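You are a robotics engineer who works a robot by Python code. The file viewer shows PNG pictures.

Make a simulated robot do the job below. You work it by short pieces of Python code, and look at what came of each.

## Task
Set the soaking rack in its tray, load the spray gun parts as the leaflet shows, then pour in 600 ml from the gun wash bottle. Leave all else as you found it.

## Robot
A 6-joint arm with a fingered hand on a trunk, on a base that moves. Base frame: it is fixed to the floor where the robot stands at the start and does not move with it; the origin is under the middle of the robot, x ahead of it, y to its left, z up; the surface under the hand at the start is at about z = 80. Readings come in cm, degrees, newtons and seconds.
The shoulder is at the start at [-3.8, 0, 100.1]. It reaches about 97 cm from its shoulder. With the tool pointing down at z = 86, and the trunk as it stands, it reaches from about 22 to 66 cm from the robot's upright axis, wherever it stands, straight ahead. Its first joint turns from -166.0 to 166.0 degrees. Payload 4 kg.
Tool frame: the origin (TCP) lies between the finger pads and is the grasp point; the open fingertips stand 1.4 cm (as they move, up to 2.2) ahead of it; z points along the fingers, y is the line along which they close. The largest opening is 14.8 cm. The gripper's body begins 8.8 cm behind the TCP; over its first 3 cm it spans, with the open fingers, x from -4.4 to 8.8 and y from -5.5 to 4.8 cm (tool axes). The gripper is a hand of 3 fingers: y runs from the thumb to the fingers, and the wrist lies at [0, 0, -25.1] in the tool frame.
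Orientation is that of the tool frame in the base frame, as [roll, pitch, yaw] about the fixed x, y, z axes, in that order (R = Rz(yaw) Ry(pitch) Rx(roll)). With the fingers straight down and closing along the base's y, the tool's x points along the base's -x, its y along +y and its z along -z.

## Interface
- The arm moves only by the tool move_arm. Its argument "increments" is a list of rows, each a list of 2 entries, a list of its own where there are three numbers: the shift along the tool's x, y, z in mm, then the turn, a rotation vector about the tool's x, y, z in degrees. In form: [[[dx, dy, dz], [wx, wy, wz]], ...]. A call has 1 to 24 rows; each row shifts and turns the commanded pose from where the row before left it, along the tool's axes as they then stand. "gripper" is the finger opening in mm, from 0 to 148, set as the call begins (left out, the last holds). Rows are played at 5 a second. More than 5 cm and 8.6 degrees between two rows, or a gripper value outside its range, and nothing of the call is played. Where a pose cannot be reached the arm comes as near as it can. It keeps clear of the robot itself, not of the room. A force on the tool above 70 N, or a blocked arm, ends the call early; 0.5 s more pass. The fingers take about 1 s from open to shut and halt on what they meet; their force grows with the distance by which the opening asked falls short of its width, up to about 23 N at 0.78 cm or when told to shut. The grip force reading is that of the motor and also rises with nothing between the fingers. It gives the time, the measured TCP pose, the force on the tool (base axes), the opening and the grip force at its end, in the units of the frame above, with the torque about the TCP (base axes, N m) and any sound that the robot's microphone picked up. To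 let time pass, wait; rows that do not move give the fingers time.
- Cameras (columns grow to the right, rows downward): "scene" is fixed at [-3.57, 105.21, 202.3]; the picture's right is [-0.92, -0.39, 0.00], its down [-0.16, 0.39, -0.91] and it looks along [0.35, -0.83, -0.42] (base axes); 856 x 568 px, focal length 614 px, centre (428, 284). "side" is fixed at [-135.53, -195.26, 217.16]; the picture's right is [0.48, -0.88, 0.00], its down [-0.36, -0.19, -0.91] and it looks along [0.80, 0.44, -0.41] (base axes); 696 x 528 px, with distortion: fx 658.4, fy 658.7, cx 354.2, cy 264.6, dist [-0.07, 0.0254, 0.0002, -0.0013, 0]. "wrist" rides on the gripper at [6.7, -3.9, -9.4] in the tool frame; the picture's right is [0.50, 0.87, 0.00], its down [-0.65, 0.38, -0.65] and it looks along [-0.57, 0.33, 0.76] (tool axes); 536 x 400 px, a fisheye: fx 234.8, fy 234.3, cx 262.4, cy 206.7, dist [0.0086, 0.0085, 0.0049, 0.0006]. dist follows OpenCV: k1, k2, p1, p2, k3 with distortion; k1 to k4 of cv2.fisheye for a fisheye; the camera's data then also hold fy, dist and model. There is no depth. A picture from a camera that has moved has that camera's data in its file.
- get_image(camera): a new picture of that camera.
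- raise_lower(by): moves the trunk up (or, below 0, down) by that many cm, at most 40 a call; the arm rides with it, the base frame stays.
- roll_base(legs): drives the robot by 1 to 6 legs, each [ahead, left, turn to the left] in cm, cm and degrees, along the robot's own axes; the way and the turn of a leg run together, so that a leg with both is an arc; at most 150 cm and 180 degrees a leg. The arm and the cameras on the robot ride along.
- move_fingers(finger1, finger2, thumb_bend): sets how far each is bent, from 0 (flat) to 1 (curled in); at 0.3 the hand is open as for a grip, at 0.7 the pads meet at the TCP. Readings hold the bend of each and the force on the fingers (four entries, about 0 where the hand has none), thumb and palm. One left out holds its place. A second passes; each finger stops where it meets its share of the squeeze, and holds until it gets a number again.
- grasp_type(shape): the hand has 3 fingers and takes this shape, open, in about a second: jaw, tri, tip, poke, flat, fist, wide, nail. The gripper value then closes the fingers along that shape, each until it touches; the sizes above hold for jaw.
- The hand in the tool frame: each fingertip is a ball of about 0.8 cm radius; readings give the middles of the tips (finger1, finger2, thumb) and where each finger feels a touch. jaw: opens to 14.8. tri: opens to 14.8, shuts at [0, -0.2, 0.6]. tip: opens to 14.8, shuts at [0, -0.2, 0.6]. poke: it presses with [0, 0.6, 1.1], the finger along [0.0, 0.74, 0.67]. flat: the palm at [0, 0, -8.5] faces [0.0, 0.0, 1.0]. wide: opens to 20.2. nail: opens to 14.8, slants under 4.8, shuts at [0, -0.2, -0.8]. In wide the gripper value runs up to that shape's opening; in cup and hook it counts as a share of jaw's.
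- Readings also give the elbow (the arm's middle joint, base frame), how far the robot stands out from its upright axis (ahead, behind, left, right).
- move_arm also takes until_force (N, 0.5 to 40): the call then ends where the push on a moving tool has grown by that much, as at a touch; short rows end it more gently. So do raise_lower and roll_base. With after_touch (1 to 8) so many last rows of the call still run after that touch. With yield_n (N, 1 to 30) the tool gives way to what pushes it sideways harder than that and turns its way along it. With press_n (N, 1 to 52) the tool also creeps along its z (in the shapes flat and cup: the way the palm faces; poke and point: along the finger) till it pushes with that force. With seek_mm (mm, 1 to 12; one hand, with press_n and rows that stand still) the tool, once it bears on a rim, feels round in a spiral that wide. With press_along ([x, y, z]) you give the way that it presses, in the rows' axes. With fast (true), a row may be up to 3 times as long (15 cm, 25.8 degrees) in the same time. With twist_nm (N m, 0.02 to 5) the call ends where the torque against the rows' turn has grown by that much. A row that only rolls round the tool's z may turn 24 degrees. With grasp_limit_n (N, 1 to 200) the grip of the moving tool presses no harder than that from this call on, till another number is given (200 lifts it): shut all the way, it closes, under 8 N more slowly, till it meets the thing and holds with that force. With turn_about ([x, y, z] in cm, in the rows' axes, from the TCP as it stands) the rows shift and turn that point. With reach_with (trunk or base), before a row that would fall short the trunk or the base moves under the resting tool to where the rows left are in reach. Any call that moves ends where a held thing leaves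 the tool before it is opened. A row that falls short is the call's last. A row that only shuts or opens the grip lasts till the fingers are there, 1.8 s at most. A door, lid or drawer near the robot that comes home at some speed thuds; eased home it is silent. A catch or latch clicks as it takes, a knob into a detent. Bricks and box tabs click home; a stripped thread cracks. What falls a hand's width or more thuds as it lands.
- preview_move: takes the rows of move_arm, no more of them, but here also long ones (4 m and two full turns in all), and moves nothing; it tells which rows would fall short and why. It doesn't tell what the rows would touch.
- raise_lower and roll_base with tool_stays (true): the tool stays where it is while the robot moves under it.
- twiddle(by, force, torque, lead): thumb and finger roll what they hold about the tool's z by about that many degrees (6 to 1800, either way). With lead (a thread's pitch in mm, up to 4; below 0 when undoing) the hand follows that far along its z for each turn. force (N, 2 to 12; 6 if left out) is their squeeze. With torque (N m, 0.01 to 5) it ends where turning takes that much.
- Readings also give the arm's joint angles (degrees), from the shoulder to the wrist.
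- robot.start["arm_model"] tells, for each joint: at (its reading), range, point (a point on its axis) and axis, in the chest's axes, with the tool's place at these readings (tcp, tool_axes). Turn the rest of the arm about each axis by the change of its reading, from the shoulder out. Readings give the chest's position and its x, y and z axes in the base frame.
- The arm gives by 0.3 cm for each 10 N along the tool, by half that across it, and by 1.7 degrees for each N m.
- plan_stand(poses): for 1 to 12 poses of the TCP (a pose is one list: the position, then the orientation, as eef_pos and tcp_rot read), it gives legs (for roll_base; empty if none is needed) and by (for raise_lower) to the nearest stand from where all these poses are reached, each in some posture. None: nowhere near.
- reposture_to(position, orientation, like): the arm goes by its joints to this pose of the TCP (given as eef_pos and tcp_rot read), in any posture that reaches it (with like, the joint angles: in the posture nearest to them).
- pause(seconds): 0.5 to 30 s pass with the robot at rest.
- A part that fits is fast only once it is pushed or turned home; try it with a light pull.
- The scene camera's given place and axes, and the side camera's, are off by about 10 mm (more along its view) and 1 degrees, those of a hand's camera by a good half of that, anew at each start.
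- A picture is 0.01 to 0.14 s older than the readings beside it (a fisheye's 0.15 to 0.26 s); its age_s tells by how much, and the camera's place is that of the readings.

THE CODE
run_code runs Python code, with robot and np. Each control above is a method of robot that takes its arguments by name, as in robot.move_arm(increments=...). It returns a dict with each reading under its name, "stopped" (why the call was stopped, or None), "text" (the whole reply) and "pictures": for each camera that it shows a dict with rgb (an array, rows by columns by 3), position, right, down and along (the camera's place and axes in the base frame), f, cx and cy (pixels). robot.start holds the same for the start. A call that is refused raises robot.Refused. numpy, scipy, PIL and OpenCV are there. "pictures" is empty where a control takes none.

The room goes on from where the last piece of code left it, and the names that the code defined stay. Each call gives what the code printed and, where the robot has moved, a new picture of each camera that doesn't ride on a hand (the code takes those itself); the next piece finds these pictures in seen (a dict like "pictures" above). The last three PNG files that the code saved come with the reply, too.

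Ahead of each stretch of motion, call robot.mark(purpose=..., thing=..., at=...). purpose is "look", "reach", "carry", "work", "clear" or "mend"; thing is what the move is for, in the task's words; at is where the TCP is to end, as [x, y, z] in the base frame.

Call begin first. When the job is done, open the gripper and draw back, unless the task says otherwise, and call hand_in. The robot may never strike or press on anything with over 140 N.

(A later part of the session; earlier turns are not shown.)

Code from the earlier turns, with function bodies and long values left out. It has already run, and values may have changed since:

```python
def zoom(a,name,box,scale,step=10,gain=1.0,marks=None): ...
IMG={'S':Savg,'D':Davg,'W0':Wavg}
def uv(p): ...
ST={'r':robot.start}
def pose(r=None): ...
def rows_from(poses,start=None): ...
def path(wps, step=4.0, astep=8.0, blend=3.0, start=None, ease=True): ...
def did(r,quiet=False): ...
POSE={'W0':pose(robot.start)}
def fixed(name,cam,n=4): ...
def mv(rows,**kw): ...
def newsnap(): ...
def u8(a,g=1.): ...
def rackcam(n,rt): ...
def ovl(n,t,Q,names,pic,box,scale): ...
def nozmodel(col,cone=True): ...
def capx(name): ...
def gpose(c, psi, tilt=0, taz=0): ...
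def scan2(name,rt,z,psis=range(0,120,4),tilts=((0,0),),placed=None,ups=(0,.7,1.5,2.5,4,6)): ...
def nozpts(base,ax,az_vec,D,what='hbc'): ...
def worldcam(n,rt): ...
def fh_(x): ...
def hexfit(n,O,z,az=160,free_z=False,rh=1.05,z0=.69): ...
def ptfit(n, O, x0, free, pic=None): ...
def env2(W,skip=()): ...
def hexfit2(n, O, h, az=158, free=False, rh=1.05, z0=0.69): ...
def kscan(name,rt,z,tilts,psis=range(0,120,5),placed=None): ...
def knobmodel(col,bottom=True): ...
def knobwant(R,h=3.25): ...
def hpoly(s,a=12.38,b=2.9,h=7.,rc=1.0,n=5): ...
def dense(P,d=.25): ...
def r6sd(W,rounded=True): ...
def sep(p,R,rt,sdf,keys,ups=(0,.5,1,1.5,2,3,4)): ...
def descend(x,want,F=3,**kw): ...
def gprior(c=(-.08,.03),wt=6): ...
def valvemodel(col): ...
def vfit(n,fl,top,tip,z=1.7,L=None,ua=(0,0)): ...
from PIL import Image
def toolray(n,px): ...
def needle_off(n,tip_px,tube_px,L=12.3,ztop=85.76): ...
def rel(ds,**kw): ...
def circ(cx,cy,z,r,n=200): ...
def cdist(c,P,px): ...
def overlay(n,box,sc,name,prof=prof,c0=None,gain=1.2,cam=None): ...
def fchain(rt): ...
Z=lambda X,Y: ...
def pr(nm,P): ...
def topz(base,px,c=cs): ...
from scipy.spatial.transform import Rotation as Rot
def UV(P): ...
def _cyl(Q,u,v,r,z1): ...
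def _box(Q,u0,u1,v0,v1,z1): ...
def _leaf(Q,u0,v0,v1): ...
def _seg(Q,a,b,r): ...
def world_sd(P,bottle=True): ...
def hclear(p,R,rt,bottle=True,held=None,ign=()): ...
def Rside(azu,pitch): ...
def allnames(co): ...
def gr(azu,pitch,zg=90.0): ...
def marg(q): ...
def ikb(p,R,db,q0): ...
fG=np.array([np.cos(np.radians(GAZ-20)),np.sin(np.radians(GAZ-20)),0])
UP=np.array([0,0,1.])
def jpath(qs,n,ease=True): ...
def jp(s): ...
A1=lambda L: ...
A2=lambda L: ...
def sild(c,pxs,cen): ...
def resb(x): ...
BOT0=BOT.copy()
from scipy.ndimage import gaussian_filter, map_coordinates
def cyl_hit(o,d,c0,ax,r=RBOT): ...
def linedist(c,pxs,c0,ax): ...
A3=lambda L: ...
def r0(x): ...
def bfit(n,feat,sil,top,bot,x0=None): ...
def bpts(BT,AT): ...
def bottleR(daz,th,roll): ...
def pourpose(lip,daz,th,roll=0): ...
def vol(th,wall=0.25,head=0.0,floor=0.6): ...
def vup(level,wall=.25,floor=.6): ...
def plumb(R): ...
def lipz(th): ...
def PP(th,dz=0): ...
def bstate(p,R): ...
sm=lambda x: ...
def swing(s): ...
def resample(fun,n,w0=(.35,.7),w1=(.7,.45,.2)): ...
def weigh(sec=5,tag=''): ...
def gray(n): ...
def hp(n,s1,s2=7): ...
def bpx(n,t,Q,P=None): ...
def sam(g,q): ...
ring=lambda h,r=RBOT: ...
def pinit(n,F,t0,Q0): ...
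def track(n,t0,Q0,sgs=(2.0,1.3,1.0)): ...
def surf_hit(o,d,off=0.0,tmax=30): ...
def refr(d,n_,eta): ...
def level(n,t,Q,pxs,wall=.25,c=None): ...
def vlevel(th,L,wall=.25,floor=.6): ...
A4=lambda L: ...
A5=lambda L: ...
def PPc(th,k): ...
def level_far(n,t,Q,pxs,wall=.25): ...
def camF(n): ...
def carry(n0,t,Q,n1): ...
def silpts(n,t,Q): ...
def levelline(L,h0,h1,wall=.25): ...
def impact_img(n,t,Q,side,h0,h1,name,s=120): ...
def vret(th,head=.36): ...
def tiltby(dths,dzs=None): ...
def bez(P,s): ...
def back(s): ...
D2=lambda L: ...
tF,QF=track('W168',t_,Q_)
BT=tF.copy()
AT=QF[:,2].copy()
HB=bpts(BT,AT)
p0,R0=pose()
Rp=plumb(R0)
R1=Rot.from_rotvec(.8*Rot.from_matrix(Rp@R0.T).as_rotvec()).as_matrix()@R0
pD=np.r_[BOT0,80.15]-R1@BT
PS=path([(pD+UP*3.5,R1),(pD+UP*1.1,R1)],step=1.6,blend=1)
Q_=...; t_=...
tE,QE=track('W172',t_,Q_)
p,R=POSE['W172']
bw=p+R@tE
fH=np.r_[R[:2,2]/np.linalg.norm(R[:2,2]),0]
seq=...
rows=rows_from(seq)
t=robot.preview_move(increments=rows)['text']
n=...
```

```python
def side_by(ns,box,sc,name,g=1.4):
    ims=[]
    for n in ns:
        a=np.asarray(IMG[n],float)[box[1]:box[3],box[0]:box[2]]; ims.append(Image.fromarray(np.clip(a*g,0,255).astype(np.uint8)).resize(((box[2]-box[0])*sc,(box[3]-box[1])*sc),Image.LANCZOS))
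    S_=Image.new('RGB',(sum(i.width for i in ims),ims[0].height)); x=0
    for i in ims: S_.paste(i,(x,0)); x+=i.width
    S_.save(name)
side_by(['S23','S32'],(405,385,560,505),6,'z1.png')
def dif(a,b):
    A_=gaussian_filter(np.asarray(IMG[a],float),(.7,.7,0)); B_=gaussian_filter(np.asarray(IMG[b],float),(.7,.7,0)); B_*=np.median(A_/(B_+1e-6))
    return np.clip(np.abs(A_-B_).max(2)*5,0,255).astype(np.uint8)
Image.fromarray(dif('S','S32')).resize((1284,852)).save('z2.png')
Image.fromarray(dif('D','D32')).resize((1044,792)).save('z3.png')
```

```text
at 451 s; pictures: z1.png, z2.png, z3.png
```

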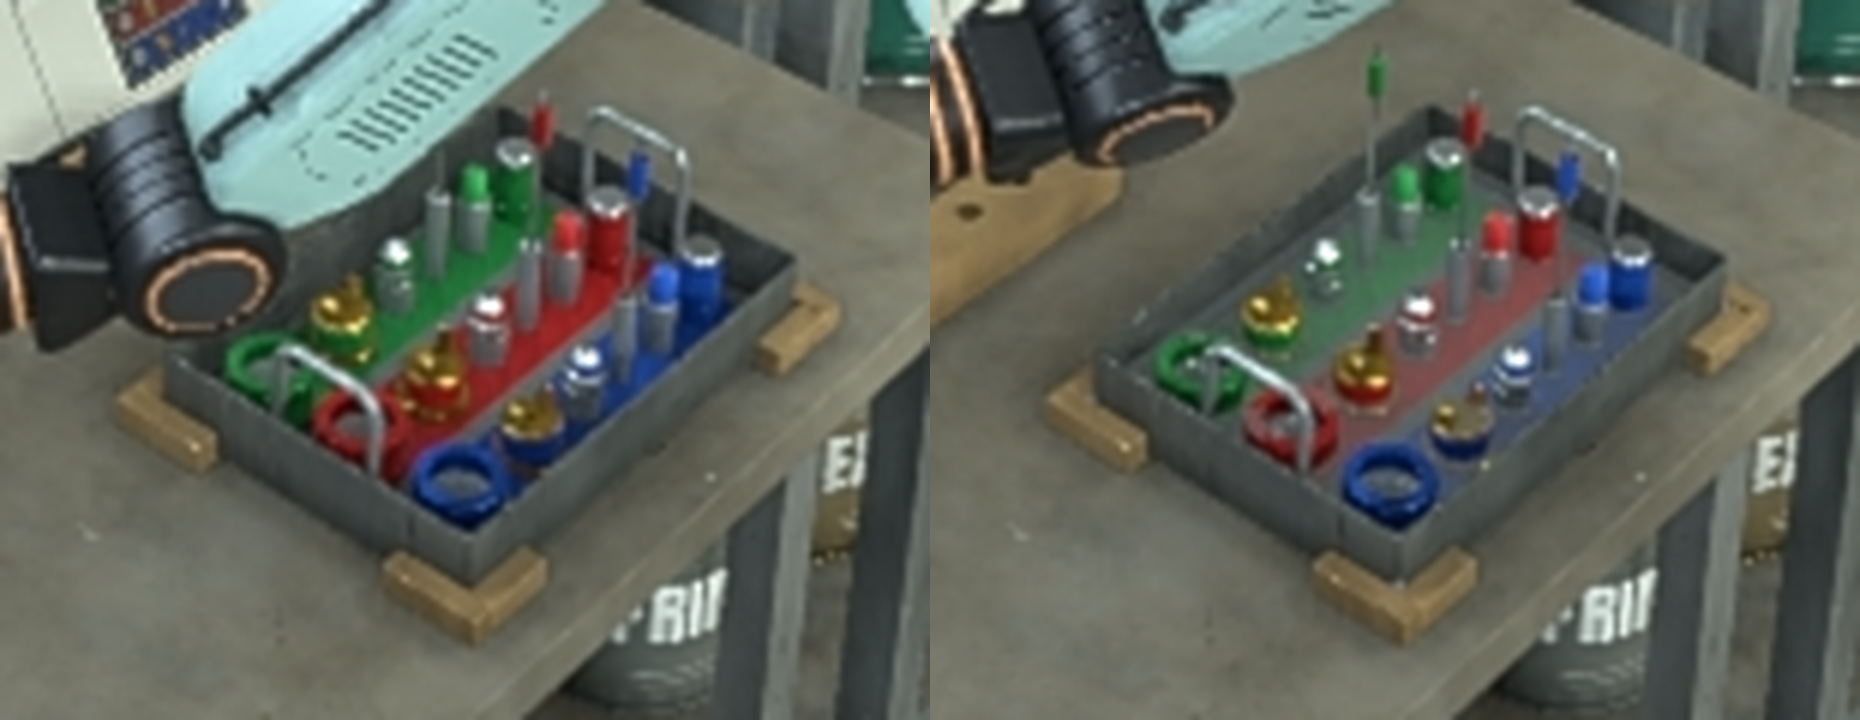

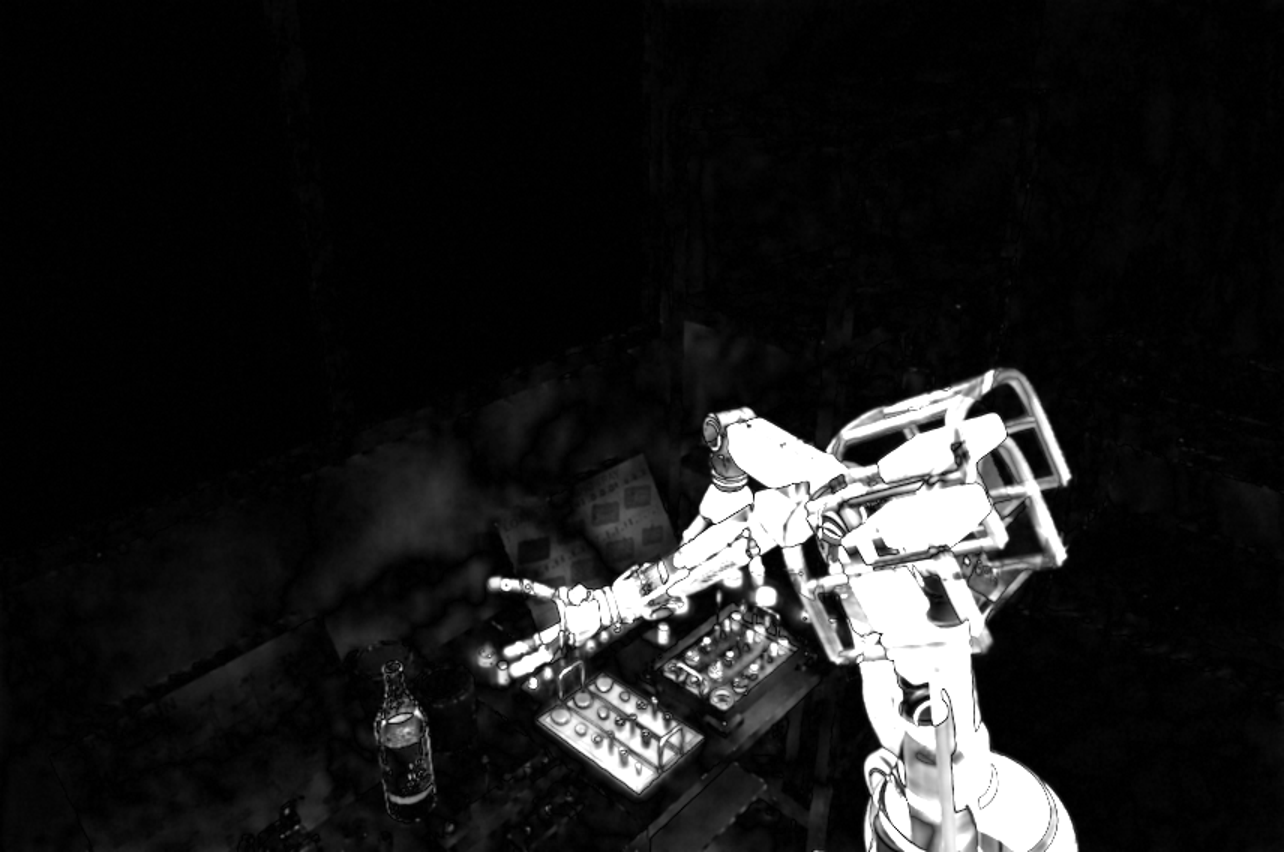

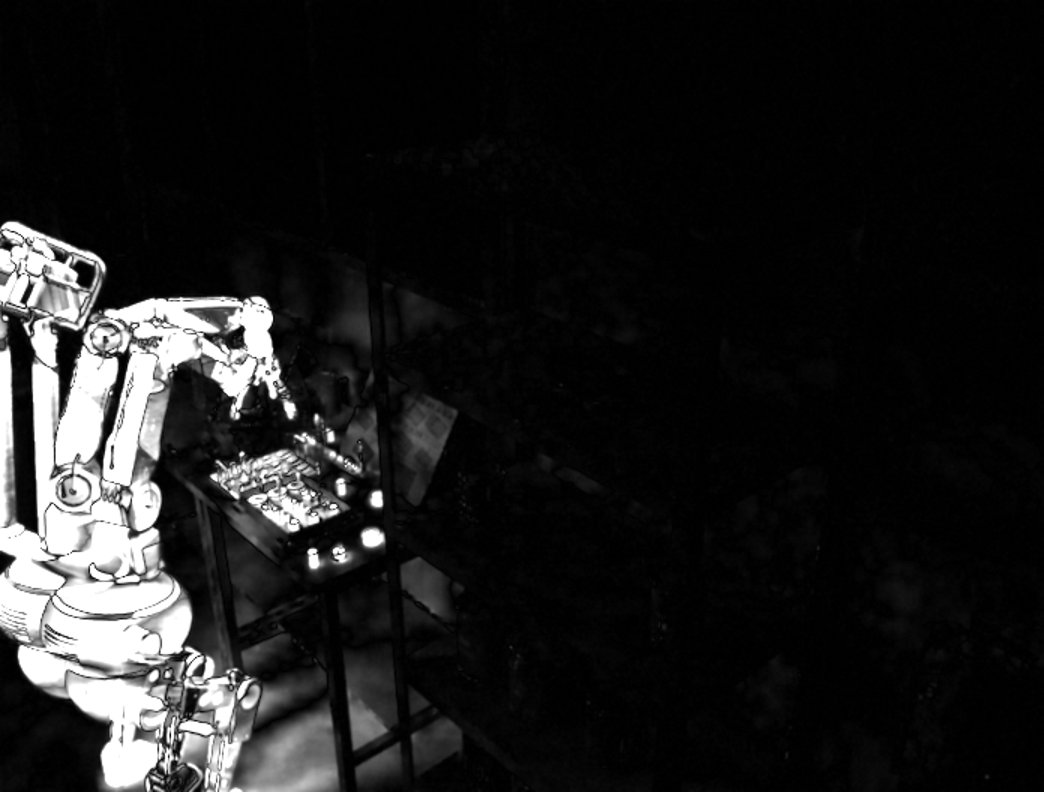

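Request:
hand_in()

```text
Handed in.
```

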